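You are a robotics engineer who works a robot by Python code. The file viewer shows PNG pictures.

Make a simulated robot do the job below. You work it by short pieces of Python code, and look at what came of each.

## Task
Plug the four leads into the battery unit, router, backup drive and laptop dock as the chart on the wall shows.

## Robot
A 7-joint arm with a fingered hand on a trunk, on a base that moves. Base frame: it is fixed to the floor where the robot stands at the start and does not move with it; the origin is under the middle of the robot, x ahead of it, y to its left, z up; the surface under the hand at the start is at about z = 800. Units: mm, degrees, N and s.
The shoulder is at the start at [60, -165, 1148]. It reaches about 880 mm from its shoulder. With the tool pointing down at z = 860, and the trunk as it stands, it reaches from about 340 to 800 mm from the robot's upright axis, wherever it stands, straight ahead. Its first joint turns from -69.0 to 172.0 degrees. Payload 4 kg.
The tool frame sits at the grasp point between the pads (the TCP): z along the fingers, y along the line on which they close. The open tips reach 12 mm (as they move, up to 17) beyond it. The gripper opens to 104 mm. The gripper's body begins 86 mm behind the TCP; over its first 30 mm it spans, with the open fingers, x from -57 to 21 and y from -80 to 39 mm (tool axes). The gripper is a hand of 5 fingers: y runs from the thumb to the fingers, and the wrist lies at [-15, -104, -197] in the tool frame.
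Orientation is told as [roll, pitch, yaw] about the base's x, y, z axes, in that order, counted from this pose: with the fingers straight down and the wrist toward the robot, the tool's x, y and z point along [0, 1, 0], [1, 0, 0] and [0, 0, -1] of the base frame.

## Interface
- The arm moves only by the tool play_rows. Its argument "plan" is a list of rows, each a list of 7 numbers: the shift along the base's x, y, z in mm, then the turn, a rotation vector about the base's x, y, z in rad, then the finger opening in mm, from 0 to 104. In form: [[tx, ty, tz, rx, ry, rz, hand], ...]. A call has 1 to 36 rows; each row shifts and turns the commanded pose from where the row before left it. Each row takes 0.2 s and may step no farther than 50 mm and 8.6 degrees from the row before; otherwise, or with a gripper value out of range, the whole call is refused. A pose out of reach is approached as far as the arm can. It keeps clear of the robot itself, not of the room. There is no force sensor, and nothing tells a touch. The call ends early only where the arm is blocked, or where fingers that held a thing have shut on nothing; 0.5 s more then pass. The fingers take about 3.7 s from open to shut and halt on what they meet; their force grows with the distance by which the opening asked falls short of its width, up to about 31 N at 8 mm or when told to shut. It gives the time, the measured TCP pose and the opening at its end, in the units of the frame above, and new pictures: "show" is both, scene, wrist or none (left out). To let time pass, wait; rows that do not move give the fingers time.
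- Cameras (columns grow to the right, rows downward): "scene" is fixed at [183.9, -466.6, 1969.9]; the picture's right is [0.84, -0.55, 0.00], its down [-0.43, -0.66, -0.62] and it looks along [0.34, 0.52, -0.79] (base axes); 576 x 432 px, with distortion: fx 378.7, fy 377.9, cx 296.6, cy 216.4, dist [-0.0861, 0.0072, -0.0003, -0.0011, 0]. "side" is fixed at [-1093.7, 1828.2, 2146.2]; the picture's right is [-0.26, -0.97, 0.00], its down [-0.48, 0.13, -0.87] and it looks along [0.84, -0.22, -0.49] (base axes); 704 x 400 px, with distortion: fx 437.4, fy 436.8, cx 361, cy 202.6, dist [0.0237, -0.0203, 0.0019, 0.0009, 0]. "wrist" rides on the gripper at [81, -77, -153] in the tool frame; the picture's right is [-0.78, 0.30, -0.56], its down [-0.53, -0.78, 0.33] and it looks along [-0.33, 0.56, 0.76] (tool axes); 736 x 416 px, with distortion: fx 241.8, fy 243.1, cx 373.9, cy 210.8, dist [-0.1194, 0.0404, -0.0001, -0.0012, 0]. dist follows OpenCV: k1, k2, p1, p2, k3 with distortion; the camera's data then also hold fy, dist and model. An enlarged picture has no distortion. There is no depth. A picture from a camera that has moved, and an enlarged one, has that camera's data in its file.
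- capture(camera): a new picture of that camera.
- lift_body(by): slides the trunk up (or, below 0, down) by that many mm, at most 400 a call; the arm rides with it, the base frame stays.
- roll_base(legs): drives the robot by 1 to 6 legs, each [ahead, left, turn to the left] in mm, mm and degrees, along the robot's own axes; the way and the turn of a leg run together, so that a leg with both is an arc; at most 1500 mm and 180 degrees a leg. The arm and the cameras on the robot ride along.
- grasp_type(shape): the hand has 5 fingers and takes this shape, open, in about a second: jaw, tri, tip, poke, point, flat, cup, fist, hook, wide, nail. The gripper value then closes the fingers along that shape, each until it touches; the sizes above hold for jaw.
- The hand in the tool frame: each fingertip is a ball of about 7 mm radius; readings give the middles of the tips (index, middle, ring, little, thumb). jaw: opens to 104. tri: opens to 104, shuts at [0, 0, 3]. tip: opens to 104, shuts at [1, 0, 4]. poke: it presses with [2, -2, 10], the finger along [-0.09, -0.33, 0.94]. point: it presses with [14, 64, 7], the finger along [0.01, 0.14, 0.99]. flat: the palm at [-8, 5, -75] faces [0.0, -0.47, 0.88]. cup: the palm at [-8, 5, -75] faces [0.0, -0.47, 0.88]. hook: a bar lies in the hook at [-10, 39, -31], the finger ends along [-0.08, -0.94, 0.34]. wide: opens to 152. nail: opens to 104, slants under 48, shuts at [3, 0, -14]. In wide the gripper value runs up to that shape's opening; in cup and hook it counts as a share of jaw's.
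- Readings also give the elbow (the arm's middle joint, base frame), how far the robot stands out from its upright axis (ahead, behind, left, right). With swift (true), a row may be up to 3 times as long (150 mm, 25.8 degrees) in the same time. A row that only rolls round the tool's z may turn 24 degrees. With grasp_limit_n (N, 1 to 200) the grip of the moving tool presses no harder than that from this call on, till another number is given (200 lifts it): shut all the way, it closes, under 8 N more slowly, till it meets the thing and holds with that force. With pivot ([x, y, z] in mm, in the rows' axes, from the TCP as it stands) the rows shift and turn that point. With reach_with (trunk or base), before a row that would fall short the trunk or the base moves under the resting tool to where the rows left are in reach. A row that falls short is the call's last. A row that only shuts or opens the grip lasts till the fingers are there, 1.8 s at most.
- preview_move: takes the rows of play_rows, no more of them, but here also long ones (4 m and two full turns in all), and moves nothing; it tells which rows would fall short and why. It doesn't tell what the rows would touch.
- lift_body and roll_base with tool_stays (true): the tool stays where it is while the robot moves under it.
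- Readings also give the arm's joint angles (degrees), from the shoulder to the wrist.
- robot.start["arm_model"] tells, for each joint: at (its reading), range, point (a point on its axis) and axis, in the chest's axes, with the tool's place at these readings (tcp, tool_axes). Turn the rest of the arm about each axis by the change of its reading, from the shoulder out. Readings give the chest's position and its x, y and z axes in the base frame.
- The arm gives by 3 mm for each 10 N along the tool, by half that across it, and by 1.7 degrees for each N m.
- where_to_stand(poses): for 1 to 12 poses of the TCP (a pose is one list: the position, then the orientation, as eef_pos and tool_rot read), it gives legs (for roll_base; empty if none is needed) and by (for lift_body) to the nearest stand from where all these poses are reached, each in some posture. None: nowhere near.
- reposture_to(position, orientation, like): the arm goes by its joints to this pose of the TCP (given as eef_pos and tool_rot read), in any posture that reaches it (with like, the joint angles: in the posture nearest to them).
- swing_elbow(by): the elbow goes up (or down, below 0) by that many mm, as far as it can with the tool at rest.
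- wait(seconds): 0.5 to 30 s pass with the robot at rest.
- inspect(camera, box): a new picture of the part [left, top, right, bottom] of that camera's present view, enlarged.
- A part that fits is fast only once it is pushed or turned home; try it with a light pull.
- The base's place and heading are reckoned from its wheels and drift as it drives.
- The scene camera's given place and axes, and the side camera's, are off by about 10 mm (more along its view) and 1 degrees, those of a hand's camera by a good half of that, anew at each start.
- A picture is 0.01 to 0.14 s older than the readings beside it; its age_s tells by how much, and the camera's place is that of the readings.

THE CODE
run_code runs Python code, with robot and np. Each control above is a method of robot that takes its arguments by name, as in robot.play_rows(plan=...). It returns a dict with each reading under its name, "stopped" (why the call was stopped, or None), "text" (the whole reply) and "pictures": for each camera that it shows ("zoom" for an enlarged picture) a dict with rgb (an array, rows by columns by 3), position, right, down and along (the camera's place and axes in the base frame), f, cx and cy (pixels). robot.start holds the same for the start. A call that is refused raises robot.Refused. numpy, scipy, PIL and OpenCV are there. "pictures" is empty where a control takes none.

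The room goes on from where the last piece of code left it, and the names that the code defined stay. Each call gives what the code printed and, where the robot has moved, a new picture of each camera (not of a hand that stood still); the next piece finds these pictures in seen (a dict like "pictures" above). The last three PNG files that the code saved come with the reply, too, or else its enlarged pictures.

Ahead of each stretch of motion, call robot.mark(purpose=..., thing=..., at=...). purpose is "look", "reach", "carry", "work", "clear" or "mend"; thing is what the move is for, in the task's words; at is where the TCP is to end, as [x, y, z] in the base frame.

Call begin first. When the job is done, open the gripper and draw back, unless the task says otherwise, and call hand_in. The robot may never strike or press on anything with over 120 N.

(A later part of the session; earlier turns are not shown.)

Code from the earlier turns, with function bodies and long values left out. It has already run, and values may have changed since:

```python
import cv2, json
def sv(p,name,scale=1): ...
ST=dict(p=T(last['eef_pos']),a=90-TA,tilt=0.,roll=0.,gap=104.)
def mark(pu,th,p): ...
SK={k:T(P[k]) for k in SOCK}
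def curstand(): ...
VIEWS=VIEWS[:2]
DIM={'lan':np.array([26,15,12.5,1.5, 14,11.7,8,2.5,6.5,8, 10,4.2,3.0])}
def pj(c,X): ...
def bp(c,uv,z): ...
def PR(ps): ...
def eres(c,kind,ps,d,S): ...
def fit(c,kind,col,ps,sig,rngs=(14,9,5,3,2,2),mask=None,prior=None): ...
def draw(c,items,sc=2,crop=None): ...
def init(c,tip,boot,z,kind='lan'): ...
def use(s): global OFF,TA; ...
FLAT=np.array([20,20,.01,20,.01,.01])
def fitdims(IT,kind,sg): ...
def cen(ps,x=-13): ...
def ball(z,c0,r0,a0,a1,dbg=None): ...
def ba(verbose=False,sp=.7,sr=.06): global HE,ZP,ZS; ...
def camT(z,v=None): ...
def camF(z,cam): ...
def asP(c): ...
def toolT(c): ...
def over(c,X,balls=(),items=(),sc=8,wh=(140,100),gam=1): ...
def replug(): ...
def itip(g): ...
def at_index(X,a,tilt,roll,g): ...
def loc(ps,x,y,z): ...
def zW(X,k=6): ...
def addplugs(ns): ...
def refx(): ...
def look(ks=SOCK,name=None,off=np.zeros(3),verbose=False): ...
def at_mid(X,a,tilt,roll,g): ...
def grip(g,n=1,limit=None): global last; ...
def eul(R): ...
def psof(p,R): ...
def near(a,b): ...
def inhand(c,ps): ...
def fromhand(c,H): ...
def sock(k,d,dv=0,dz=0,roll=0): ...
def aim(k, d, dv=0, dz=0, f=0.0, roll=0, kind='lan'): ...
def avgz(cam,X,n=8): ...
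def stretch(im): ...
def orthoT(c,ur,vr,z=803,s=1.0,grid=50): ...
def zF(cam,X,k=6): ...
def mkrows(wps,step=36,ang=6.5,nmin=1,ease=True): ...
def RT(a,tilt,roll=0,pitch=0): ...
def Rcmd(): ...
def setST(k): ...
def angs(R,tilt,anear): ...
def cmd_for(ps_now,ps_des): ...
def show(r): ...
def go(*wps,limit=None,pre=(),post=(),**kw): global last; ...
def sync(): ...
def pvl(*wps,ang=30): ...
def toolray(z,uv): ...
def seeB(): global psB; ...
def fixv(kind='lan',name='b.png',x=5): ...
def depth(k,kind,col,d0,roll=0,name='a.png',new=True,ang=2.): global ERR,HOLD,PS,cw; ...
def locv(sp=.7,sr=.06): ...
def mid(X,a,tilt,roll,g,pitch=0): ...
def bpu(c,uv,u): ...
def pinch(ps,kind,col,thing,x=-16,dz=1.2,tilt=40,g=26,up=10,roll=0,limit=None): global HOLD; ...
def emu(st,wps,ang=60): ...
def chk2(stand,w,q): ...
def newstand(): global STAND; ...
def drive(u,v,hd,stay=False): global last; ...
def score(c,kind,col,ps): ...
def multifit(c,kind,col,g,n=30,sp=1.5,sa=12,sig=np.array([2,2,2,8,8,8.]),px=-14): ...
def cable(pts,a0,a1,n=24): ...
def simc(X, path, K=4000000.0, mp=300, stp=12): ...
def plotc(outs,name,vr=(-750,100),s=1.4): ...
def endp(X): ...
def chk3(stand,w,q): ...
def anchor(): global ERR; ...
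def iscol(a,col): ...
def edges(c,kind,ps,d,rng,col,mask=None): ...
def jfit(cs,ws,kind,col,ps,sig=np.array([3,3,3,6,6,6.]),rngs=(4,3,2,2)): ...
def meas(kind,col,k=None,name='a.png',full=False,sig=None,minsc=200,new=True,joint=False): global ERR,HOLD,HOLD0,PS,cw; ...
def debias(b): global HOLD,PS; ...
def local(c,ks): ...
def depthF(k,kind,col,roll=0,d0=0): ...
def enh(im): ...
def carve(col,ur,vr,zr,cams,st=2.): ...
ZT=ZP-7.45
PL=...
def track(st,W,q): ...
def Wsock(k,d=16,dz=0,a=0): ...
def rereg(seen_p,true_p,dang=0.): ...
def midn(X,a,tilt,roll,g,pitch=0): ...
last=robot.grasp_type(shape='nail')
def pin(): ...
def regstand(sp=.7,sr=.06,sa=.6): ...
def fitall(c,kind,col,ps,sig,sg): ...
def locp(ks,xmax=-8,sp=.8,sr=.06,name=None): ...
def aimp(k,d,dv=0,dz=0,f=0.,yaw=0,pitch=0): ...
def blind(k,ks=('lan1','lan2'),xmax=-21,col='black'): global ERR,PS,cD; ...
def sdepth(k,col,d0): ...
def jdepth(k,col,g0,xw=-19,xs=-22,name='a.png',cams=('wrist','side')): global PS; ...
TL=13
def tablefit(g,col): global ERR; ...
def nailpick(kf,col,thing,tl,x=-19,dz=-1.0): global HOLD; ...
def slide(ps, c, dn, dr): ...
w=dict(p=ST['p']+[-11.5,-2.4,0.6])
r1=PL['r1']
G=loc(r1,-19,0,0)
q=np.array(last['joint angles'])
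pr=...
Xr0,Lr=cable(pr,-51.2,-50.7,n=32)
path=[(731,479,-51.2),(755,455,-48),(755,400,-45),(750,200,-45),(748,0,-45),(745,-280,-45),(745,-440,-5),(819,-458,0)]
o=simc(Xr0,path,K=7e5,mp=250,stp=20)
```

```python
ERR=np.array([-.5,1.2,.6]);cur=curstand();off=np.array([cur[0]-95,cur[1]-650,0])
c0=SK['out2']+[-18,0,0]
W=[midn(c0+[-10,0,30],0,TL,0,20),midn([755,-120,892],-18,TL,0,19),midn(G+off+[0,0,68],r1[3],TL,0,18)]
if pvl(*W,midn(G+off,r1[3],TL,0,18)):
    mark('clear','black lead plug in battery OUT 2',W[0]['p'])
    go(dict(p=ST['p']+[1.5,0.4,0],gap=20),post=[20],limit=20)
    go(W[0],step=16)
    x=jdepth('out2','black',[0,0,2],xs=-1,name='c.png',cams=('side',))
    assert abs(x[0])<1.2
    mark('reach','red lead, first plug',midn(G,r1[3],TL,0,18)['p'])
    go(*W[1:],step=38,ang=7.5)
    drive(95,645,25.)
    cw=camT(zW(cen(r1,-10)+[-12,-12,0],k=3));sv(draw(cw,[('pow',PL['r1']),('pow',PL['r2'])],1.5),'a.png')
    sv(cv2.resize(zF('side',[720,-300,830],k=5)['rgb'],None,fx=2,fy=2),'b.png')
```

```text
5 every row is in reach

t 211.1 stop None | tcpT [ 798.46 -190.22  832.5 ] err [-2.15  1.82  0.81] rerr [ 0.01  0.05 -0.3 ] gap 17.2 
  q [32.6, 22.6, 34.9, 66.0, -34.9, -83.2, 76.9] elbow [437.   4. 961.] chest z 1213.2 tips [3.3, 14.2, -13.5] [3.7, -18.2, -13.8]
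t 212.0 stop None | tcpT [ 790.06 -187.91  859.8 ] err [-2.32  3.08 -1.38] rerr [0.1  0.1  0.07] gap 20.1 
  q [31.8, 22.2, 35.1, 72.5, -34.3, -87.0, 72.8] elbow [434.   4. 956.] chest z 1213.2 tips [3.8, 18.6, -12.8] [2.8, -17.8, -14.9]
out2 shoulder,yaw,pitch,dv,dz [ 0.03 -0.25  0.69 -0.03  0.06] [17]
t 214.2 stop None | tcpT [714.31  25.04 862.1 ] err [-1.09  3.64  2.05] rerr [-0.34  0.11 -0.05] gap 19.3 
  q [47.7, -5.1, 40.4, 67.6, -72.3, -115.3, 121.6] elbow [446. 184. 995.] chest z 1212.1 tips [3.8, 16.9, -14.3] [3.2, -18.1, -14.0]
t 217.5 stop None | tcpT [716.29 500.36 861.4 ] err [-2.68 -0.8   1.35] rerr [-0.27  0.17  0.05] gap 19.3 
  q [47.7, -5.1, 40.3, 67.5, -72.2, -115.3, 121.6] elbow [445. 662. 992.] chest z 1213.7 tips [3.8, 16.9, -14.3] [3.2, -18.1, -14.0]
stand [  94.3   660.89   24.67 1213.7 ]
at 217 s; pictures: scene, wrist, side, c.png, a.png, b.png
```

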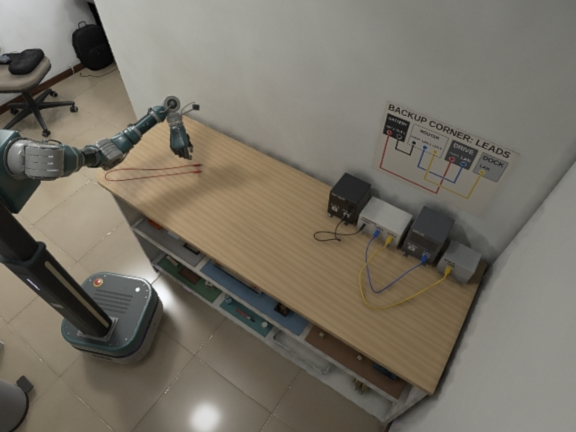

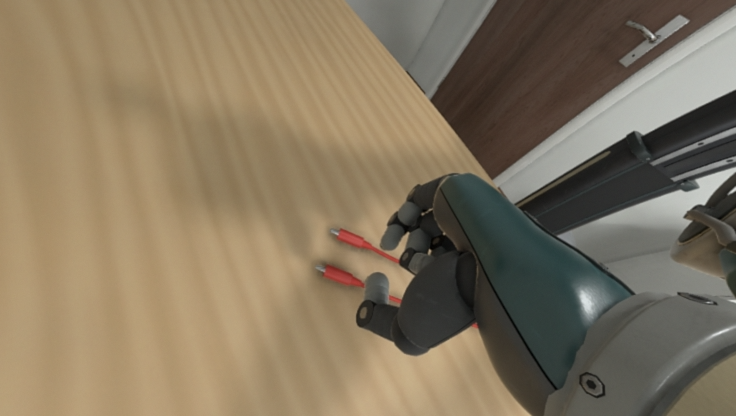

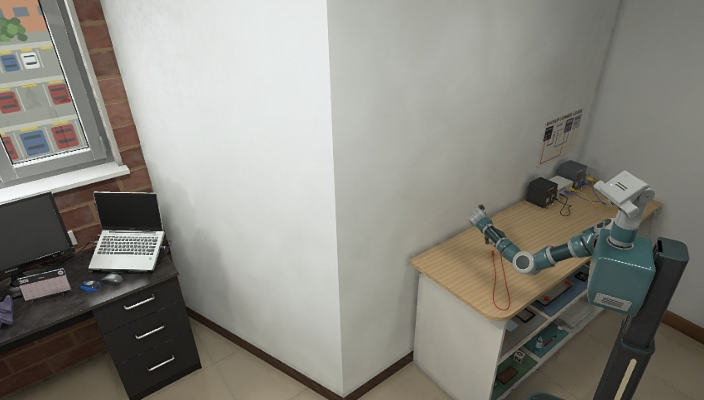

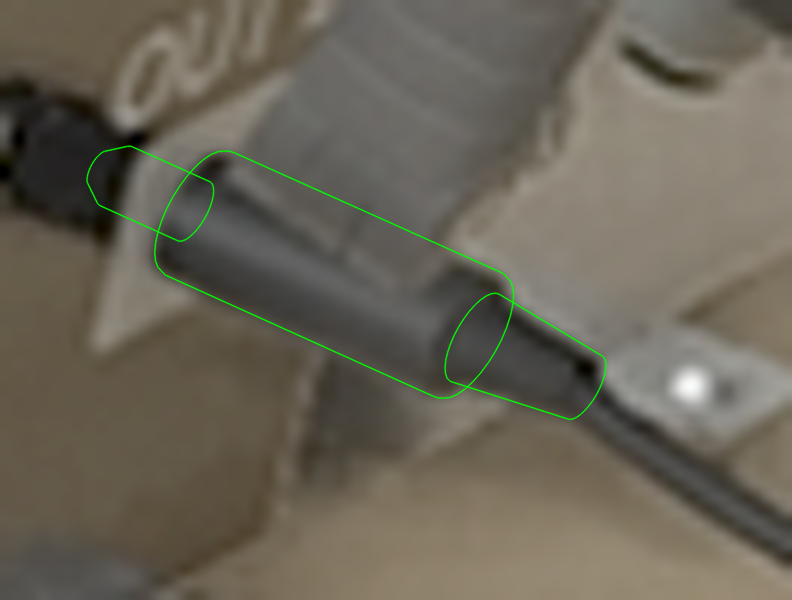

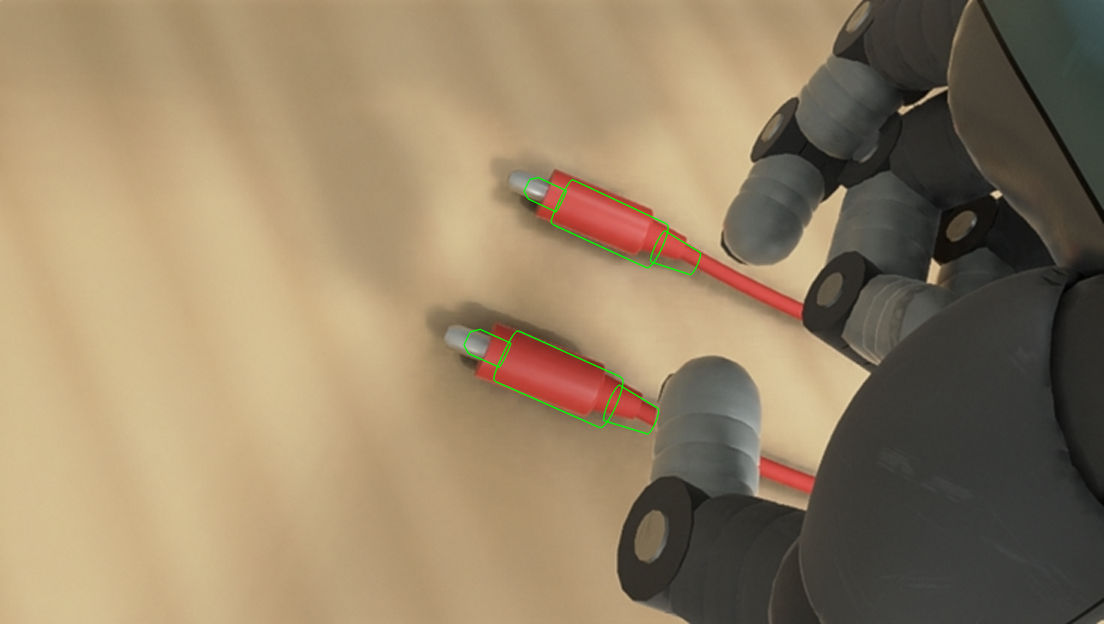

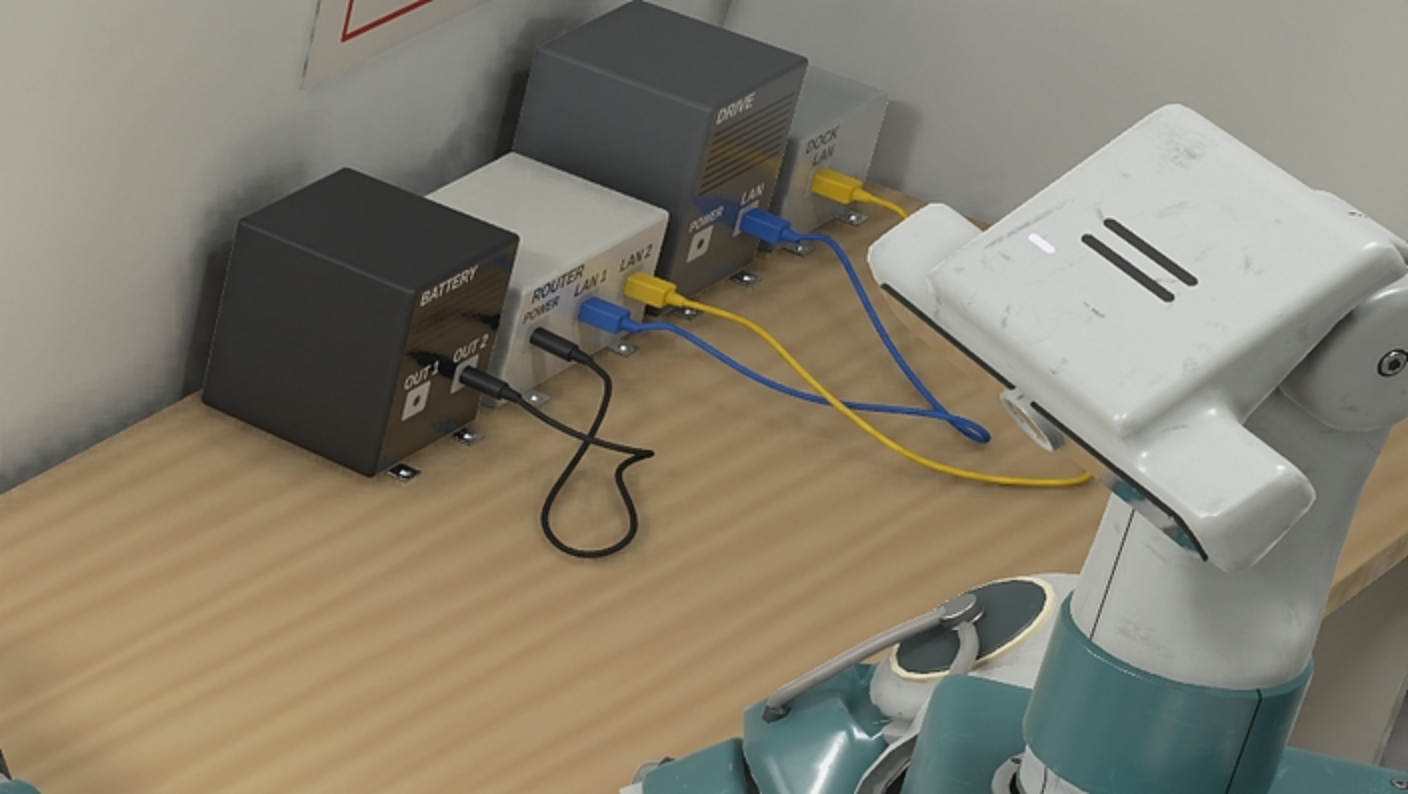

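```python
R_=[]
for k,tp,bt in [('r1',(446,334),(638,406)),('r2',(509,177),(683,249))]:
    g=init(cw,np.array(tp)/1.5,np.array(bt)/1.5,ZT+6,'pow');c=avgz('wrist',cen(g,-10),3);q,*inf=fit(c,'pow','red',g,FLAT,rngs=(12,8,5,3,2,2));R_.append(q);print(k,q,q-PL[k],inf[:2])
    print(*fitall(c,'pow','red',q.copy(),np.array([3,3,3,5,.01,.01]),np.array([.01,1,.5,.01,1,.5,.5,.01,1,1])))
rereg(R_[0][:3],PL['r1'][:3],0.)
r1=PL['r1'].copy();r1[3]=R_[0][3];G=loc(r1,-19,0,0)
w=midn(G+[0,0,22],r1[3],TL,0,18)
if pvl(w,midn(G,r1[3],TL,0,18)):
    go(w,step=18)
    kw,kf=tablefit(r1,'red')
```

```text
r1 [734.17 475.8  807.13 -47.85  -0.    -0.  ] [ 3.21 -3.05  0.    3.33 -0.   -0.  ] [246, 0.28]
[734.23 475.79 807.46 -47.9   -0.    -0.  ] [26.1  12.02  0.81  8.9   5.52  1.62  3.02 10.1   4.2   3.  ] 0.17992462397791353
r2 [704.3  448.77 807.13 -47.9   -0.    -0.  ] [ 2.41 -3.57  0.    2.77 -0.   -0.  ] [229, 0.33]
[704.49 448.88 807.44 -47.84  -0.    -0.  ] [26.1  12.04  0.77  8.9   5.41  1.48  3.34 10.1   4.12  2.93] 0.047078653045852306
anchor [-6.69 -0.23  3.08] [-0.23  0.17  0.14]
stand [  91.09  663.94   24.67 1213.7 ]
2 every row is in reach

t 219.4 stop None | tcpT [720.   493.31 813.6 ] err [ 1.64  1.43 -1.05] rerr [ 0.14 -0.01 -0.38] gap 19.3 
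  q [43.1, -1.2, 36.0, 62.9, -62.5, -112.2, 125.7] elbow [437. 634. 976.] chest z 1214.1 tips [3.8, 16.9, -14.3] [3.2, -18.1, -14.0]
flat [731.53 480.   807.13 -47.73  -0.     0.  ] free [731.95 480.08 808.03 -47.75  -0.     0.  ] [245, 0.4] ERR [0.08 0.58 0.73]
at 219 s; pictures: scene, wrist, side, a.png
```

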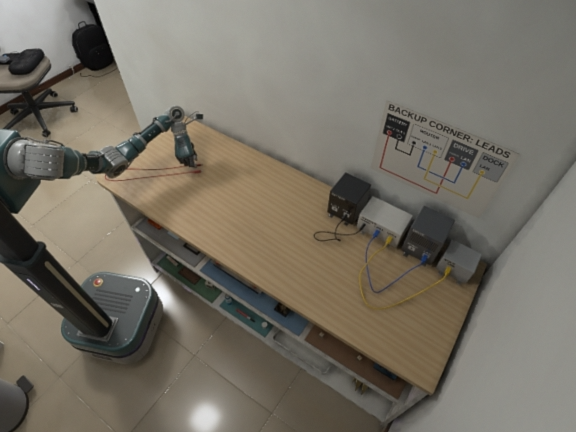

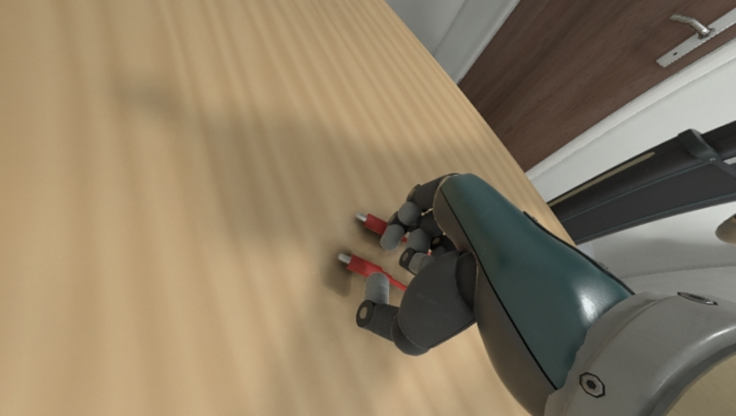

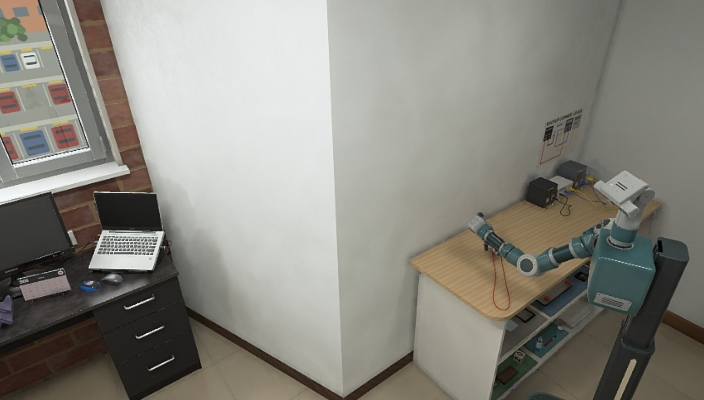

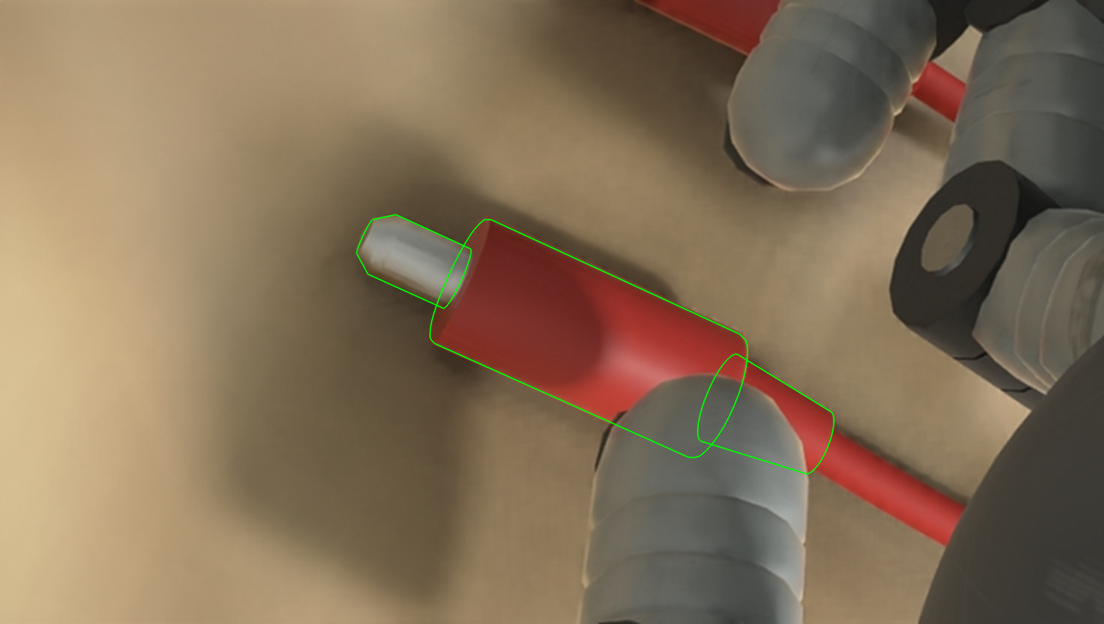

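```python
DIMK=DIM['pow'].copy();DIMR=np.array([26.1,12.0,.78,8.9,5.48,1.55,3.2,10.1,4.16,2.97]);DIM['pow']=DIMR.copy()
kw,kf=tablefit(kw,'red');kf=(kw+kf)/2
a=kf[3];G=loc(kf,-19,0.7,-1.0);W=[midn(G+[0,0,9],a,TL,0,16),midn(G,a,TL,0,16)]
mark('reach','red lead, first plug',W[-1]['p'])
go(*W,step=9)
ca=avgz('wrist',cen(kf,-10),3);p,R=toolT(ca);ERR=p-ST['p']
PS,*inf=fit(ca,'pow','red',kf,np.array([2,2,2,5,.01,.01]),rngs=(20,12,6,3,2,2));HOLD=inhand(ca,PS);print(PS,inf[:2],ERR);pin()
sv(draw(camT(zW(loc(kf,-15,-15,0),k=4)),[('pow',PS)],1.5),'a.png');X=loc(kf,-20,-15,5);sv(over(avgz('scene',X,4),X,sc=6,wh=(170,130),gam=.8),'b.png')
```

```text
flat [731.5  479.94 807.13 -47.93  -0.     0.  ] free [731.38 479.9  806.83 -47.92  -0.     0.  ] [245, 0.23] ERR [0.08 0.58 0.73]
t 220.7 stop None | tcpT [722.1  494.54 792.3 ] err [2.81 1.69 1.52] rerr [ 0.06 -0.22 -0.3 ] gap 15.9 
  q [43.1, -0.7, 36.9, 58.5, -61.5, -109.4, 129.0] elbow [439. 633. 975.] chest z 1213.4 tips [2.2, 14.3, -13.8] [3.6, -14.8, -14.7]
[731.9  479.86 807.19 -47.88  -0.    -0.  ] [292, 0.23] [2.03 0.63 2.03]
  pinch in plug [-18.06   1.84   0.09] tips [2.2, 14.3, -13.8] [3.6, -14.8, -14.7] mid z -47.2
at 221 s; pictures: scene, wrist, side, a.png, b.png
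```

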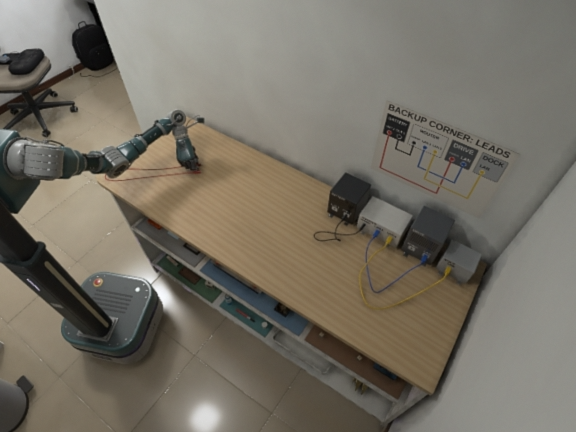

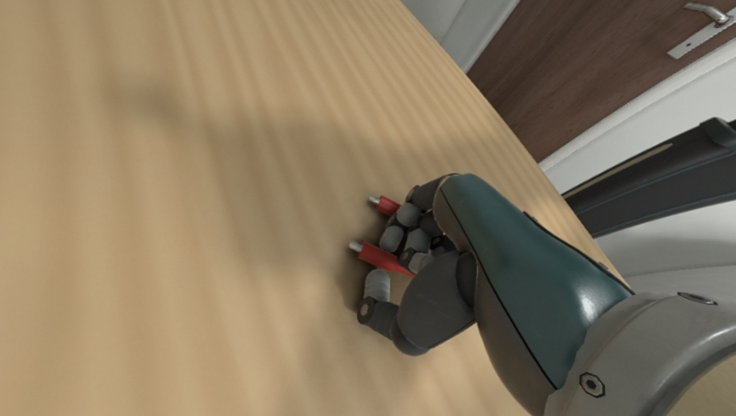

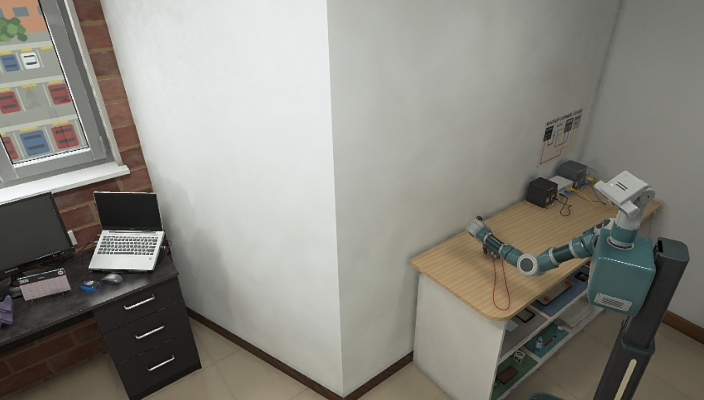

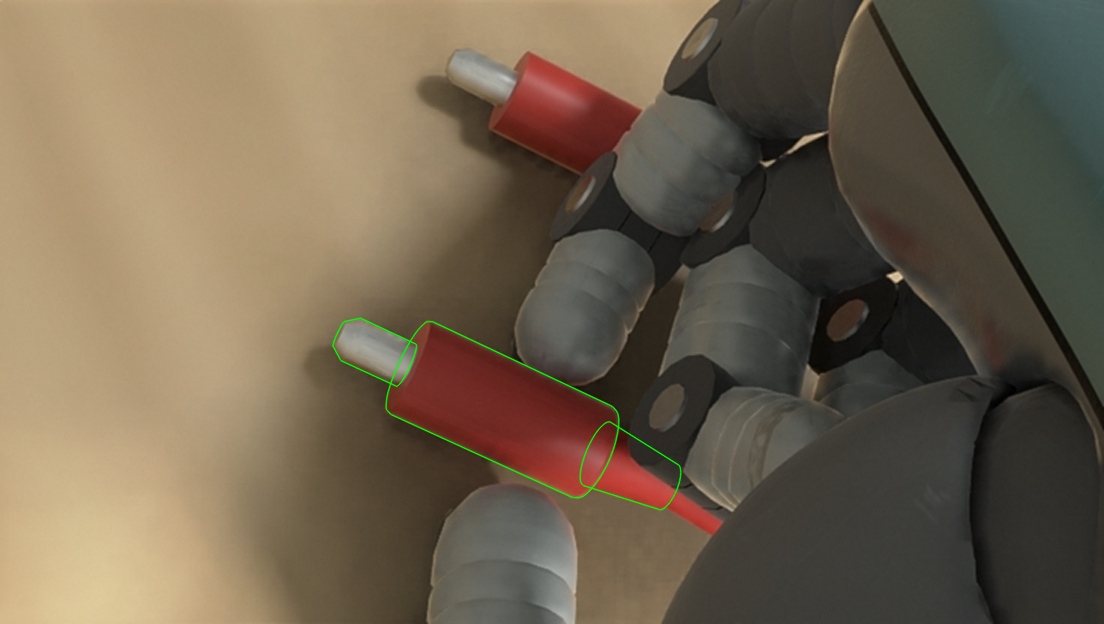

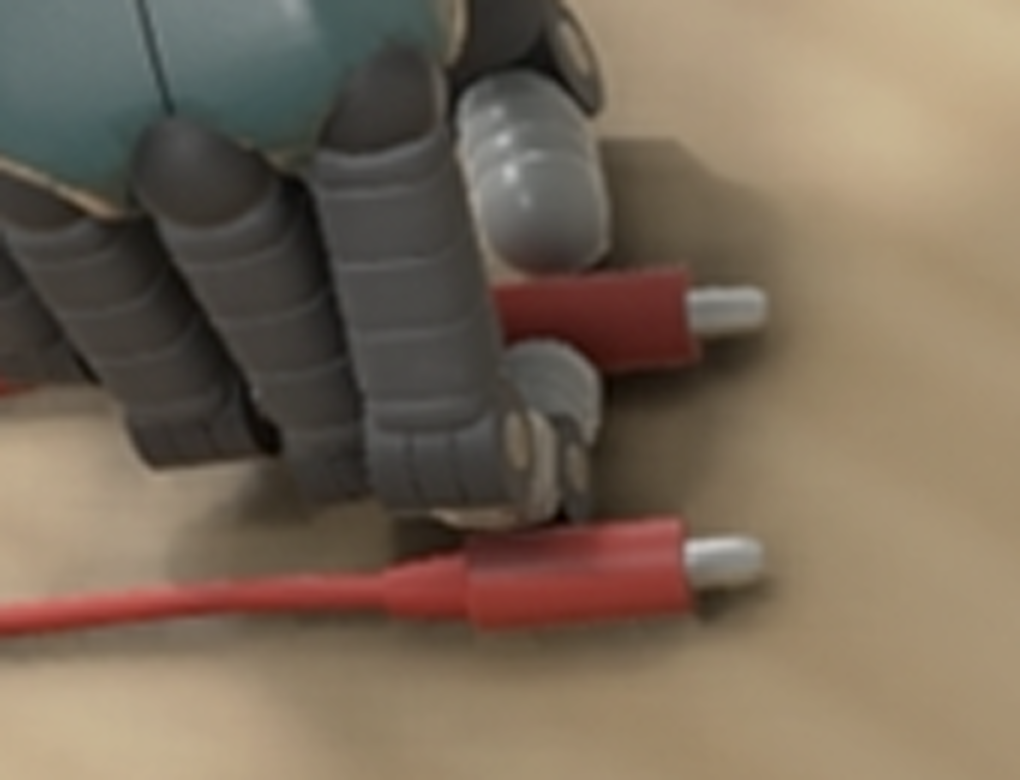

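```python
ST['gap']=0;last=robot.play_rows(plan=[[0,0,0,0,0,0,0]]*2,grasp_limit_n=6);show(last)
meas('pow','red',minsc=100);pin()
assert last['finger_gap']>5.5
ERRp=ERR.copy()
PSs=[[738,478,830,-48,0,0],[772,445,866,-48,0,0],[742,385,880,-46,0,0]]
W=[cmd_for(PS,np.array(p,float)) for p in PSs]
for w in W: w['p']=w['p']+ERRp-np.array([.5,.6,.8])
if pvl(*W):
    mark('carry','red lead plug to backup drive POWER',SK['dpow']+[-20,0,-14])
    go(W[0],step=9,limit=9)
    go(*W[1:],step=20)
    meas('pow','red',minsc=100);pin()
    sv(orthoT(zF('side',[620,560,805],k=4),(400,860),(300,870),z=803,s=2),'b.png')
```

```text
t 222.2 stop None | tcpT [721.85 494.22 791.8 ] err [2.55 1.37 1.02] rerr [ 0.07 -0.07 -0.3 ] gap 9.3 
  q [43.1, -0.6, 37.0, 58.4, -61.5, -109.4, 129.0] elbow [437. 631. 975.] chest z 1213.3 tips [3.6, 9.9, -15.1] [2.5, -12.4, -16.4]

plug [733.4  481.35 806.91 -46.38   0.17  -0.1 ] score 245 [0.23, array([0.1 , 0.06, 0.25, 0.19, 0.45, 0.01])] 
  moved in hand [1.56 1.92 0.04 1.43 0.07 0.  ] ERR [1.96 0.16 1.68]
  pinch in plug [-17.7   -0.16   0.07] tips [3.6, 9.9, -15.1] [2.5, -12.4, -16.4] mid z -54.0
3 every row is in reach

t 223.4 stop None | tcpT [727.34 490.6  813.  ] err [ 1.66  1.15 -1.79] rerr [ 0.03  0.15 -0.28] gap 8.0 
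  q [45.1, 0.2, 36.8, 58.9, -62.2, -112.0, 128.0] elbow [447. 632. 987.] chest z 1213.6 tips [2.4, 10.5, -14.1] [2.5, -12.4, -16.4]
t 225.7 stop None | tcpT [729.5  398.85 863.8 ] err [ 0.23  2.82 -0.99] rerr [ 0.1   0.08 -0.08] gap 8.0 
  q [44.0, 8.2, 37.5, 66.7, -61.4, -112.9, 113.4] elbow [458. 583. 984.] chest z 1213.7 tips [2.4, 10.5, -14.1] [2.5, -12.4, -16.4]

plug [740.42 384.66 876.63 -46.73  -0.59   0.  ] score 271 [0.24, array([0.1 , 0.05, 0.24, 0.18, 0.42, 0.01])] 
  moved in hand [-0.55 -0.42 -2.07 -0.97 -0.56  0.  ] ERR [-0.58  0.64 -0.5 ]
  pinch in plug [-17.64   0.24   1.96] tips [2.4, 10.5, -14.1] [2.5, -12.4, -16.4] mid z -56.5
at 226 s; pictures: scene, wrist, side, a.png, b.png
```

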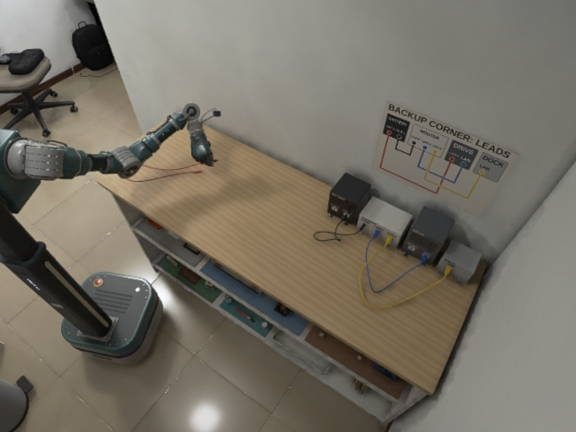

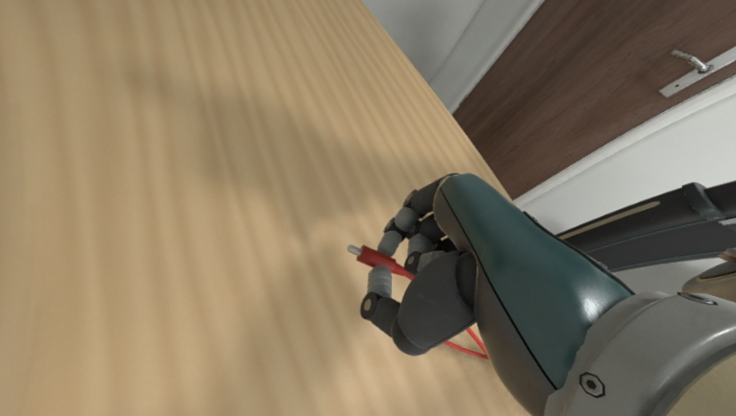

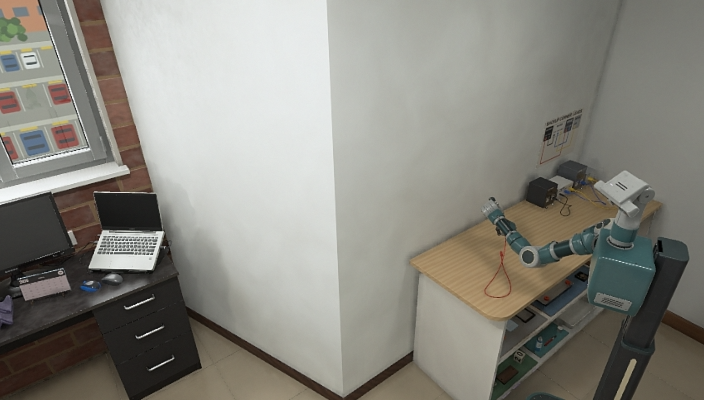

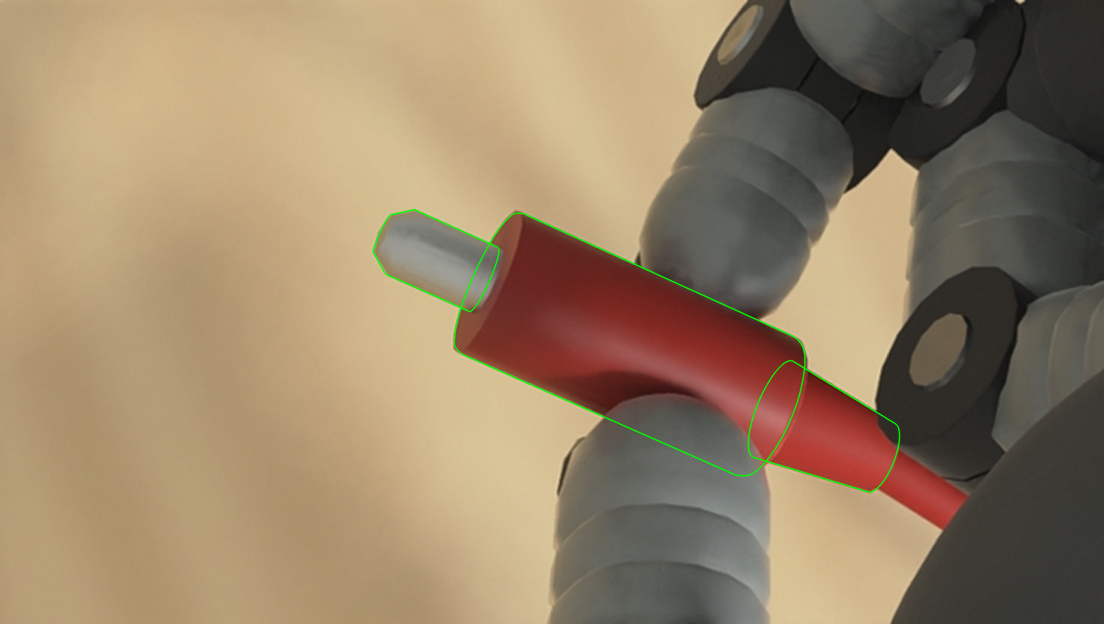

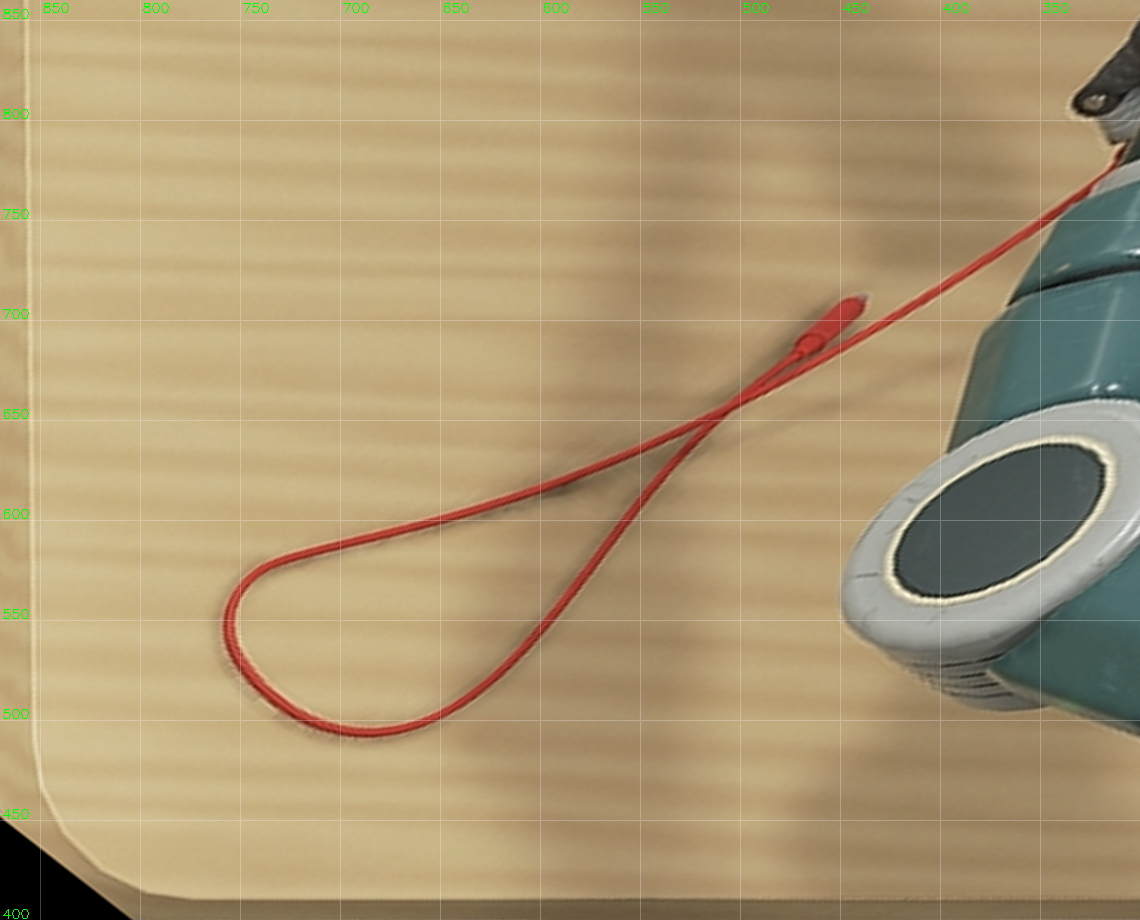

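```python
q=np.array(last['joint angles'])
for v in (-40,0,40):
    print(v,*track((92,v,25,1214),[midn([735,-280,878],-45,TL,0,0),midn(SK['dpow']+[-60,0,5],0,TL,0,0),midn(SK['dpow']+[-8,0,0],0,TL,0,0),midn([700,-100,890],45,TL,0,0),midn([640,320,808],100,TL,0,0),midn([690,370,808],90,TL,0,0),midn([640,100,860],55,TL,0,0),midn(SK['out1']+[-70,0,0],0,TL,0,0),midn(SK['out1']+[-8,0,0],0,TL,0,0)],q))
drive(91,5,25.)
anchor();meas('pow','red',minsc=100);pin();fixv('pow',x=-12,name='c.png')
sv(cv2.resize(zF('side',[700,60,815],k=3)['rgb'],None,fx=2,fy=2),'b.png')
```

```text
-40 [ 60.4   39.08 -69.99  61.    36.01 -98.68 139.61] [17. 32. 34. 22. 24. 11. 14.  9. 16.] [ 517.38 -241.36 1085.32]
0 [ 52.81  41.89 -56.76  63.77  27.75 -99.62 133.61] [21. 38. 28. 23. 27. 21. 11.  8. 15.] [ 500.12 -225.81 1064.52]
40 [ 42.55   0.57  36.28  65.47 -58.53 -83.78  84.16] [26. 40. 19. 24. 29. 26. 12. 22. 24.] [438.49   5.19 975.73]
t 230.1 stop None | tcpT [ 749.16 -232.26  864.5 ] err [ 3.32  2.46 -0.29] rerr [-0.05 -0.06 -0.28] gap 8.5 
  q [44.0, 8.1, 37.4, 66.7, -61.5, -113.0, 113.4] elbow [470. -56. 986.] chest z 1213.0 tips [2.8, 10.5, -13.5] [3.0, -11.4, -15.2]
stand [  97.78    8.85   26.87 1213.  ]
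anchor [ 3.09 -0.24 -0.99] [-0.07 -0.17 -0.17]
out2 -; rpow -; lan1 -; lan2 -; dpow -; dlan -
plug [ 760.94 -247.08  876.78  -47.13    0.42   -0.09] score 274 [0.25, array([0.1 , 0.06, 0.24, 0.18, 0.4 , 0.01])] 
  moved in hand [-0.15 -0.58  0.6  -2.47  0.87  0.  ] ERR [0. 0. 0.]
  pinch in plug [-17.93  -0.02   1.63] tips [2.8, 10.5, -13.5] [3.0, -11.4, -15.2] mid z -56.5
at 230 s; pictures: scene, wrist, side, a.png, c.png, b.png
```

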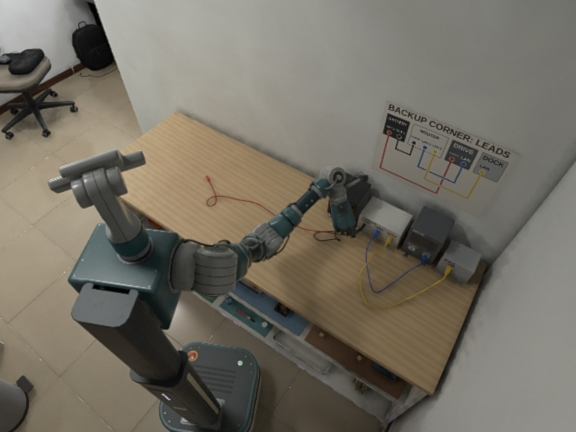

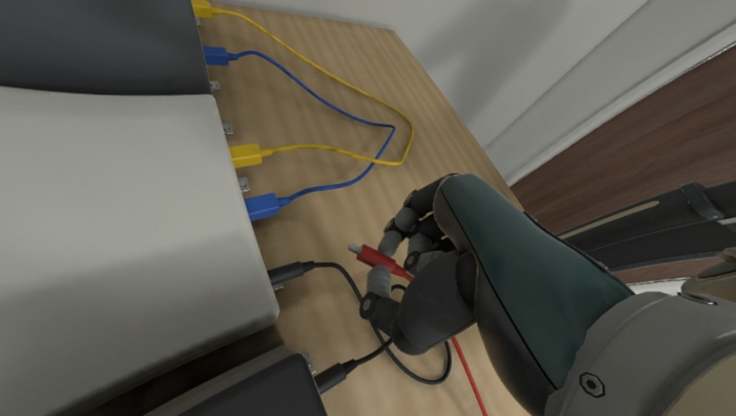

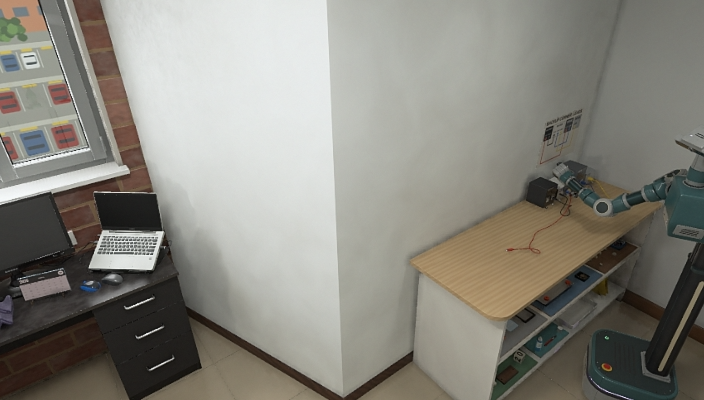

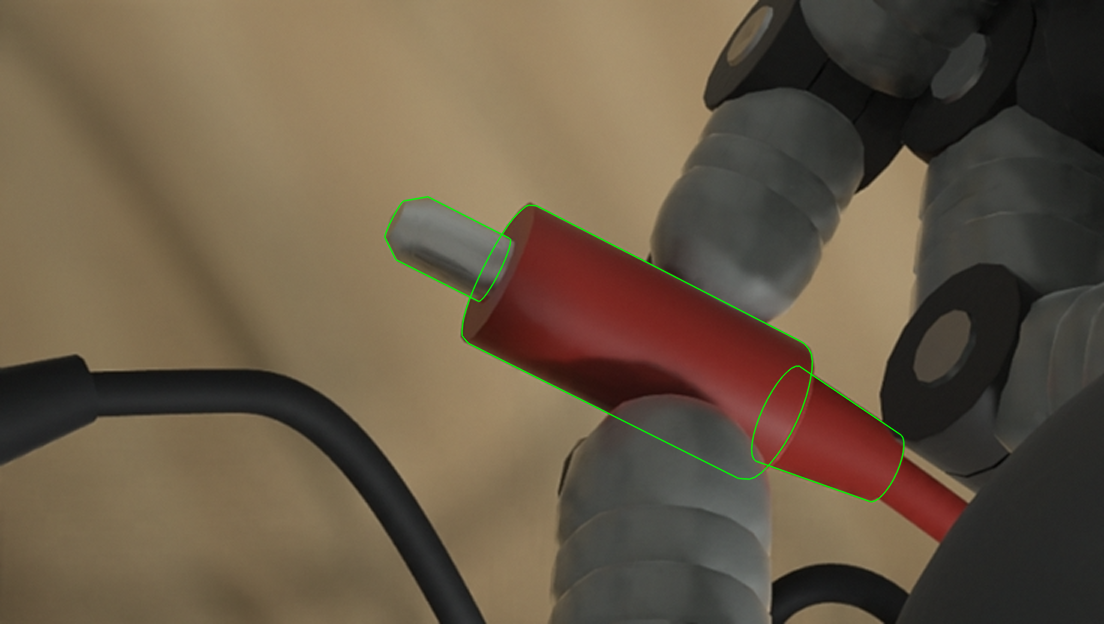

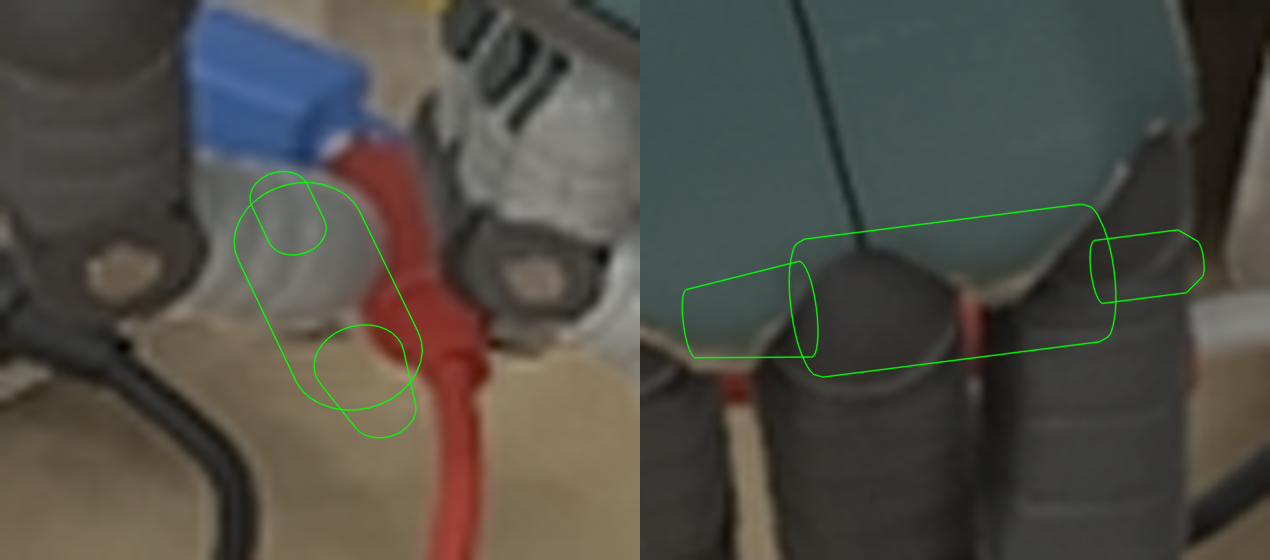

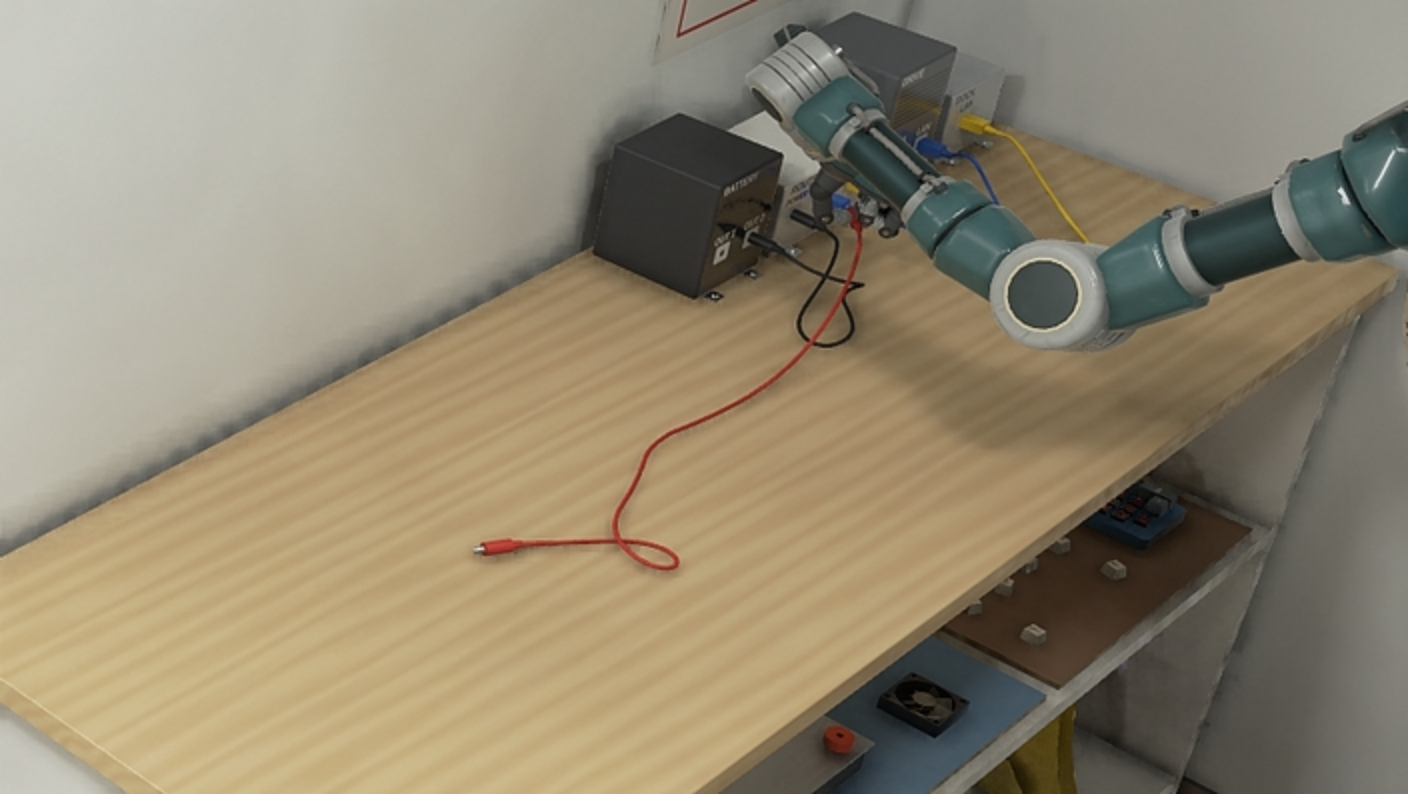

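```python
rereg(ST['p'],ST['p']+[-2.6,-11.9,0],0)
def regseat(ks,xmax=-12):
    v=VIEWS[-1];locp(ks,xmax=xmax,sp=np.array([4,4,.8]),sr=np.array([.06,.06,.7]),name='c.png');d=v['d'].copy()
    v['d']=np.zeros(6);o=camT(robot.capture(camera='wrist')['pictures']['wrist'])['o'];v['d']=np.r_[0,0,d[2],d[3],d[4],0]
    rereg(o,o+np.r_[d[:2],0],-d[5])
regseat(['lan1','lan2','dlan']);locp(['lan1','lan2','dlan'],xmax=-12,name='c.png');HOLD0=HOLD
meas('pow','red',minsc=100,new=False);fixv('pow',x=-12)
```

```text
anchor [ -2.6 -11.9   0. ] [-0. -0.  0.]
stand [  95.18   -3.05   26.87 1213.  ]
  locp [ 0.03  2.85  0.37 -0.02 -0.01 -0.64] [167, 154, 131] 0.26
anchor [-0.11  3.71  0.36] [-0.02 -0.01 -0.64]
stand [  97.78    7.92   26.23 1213.  ]
  locp [ 0.01  0.1   0.41 -0.03 -0.01 -0.  ] [165, 152, 130] 0.26
plug [ 758.02 -255.38  877.04  -47.82    0.2    -0.09] score 280 [0.25, array([0.1 , 0.06, 0.25, 0.19, 0.41, 0.01])] 
  moved in hand [-0.09 -0.07 -0.14 -0.06 -0.24  0.  ] ERR [0.01 0.08 0.04]
at 230 s; pictures: a.png, b.png
```

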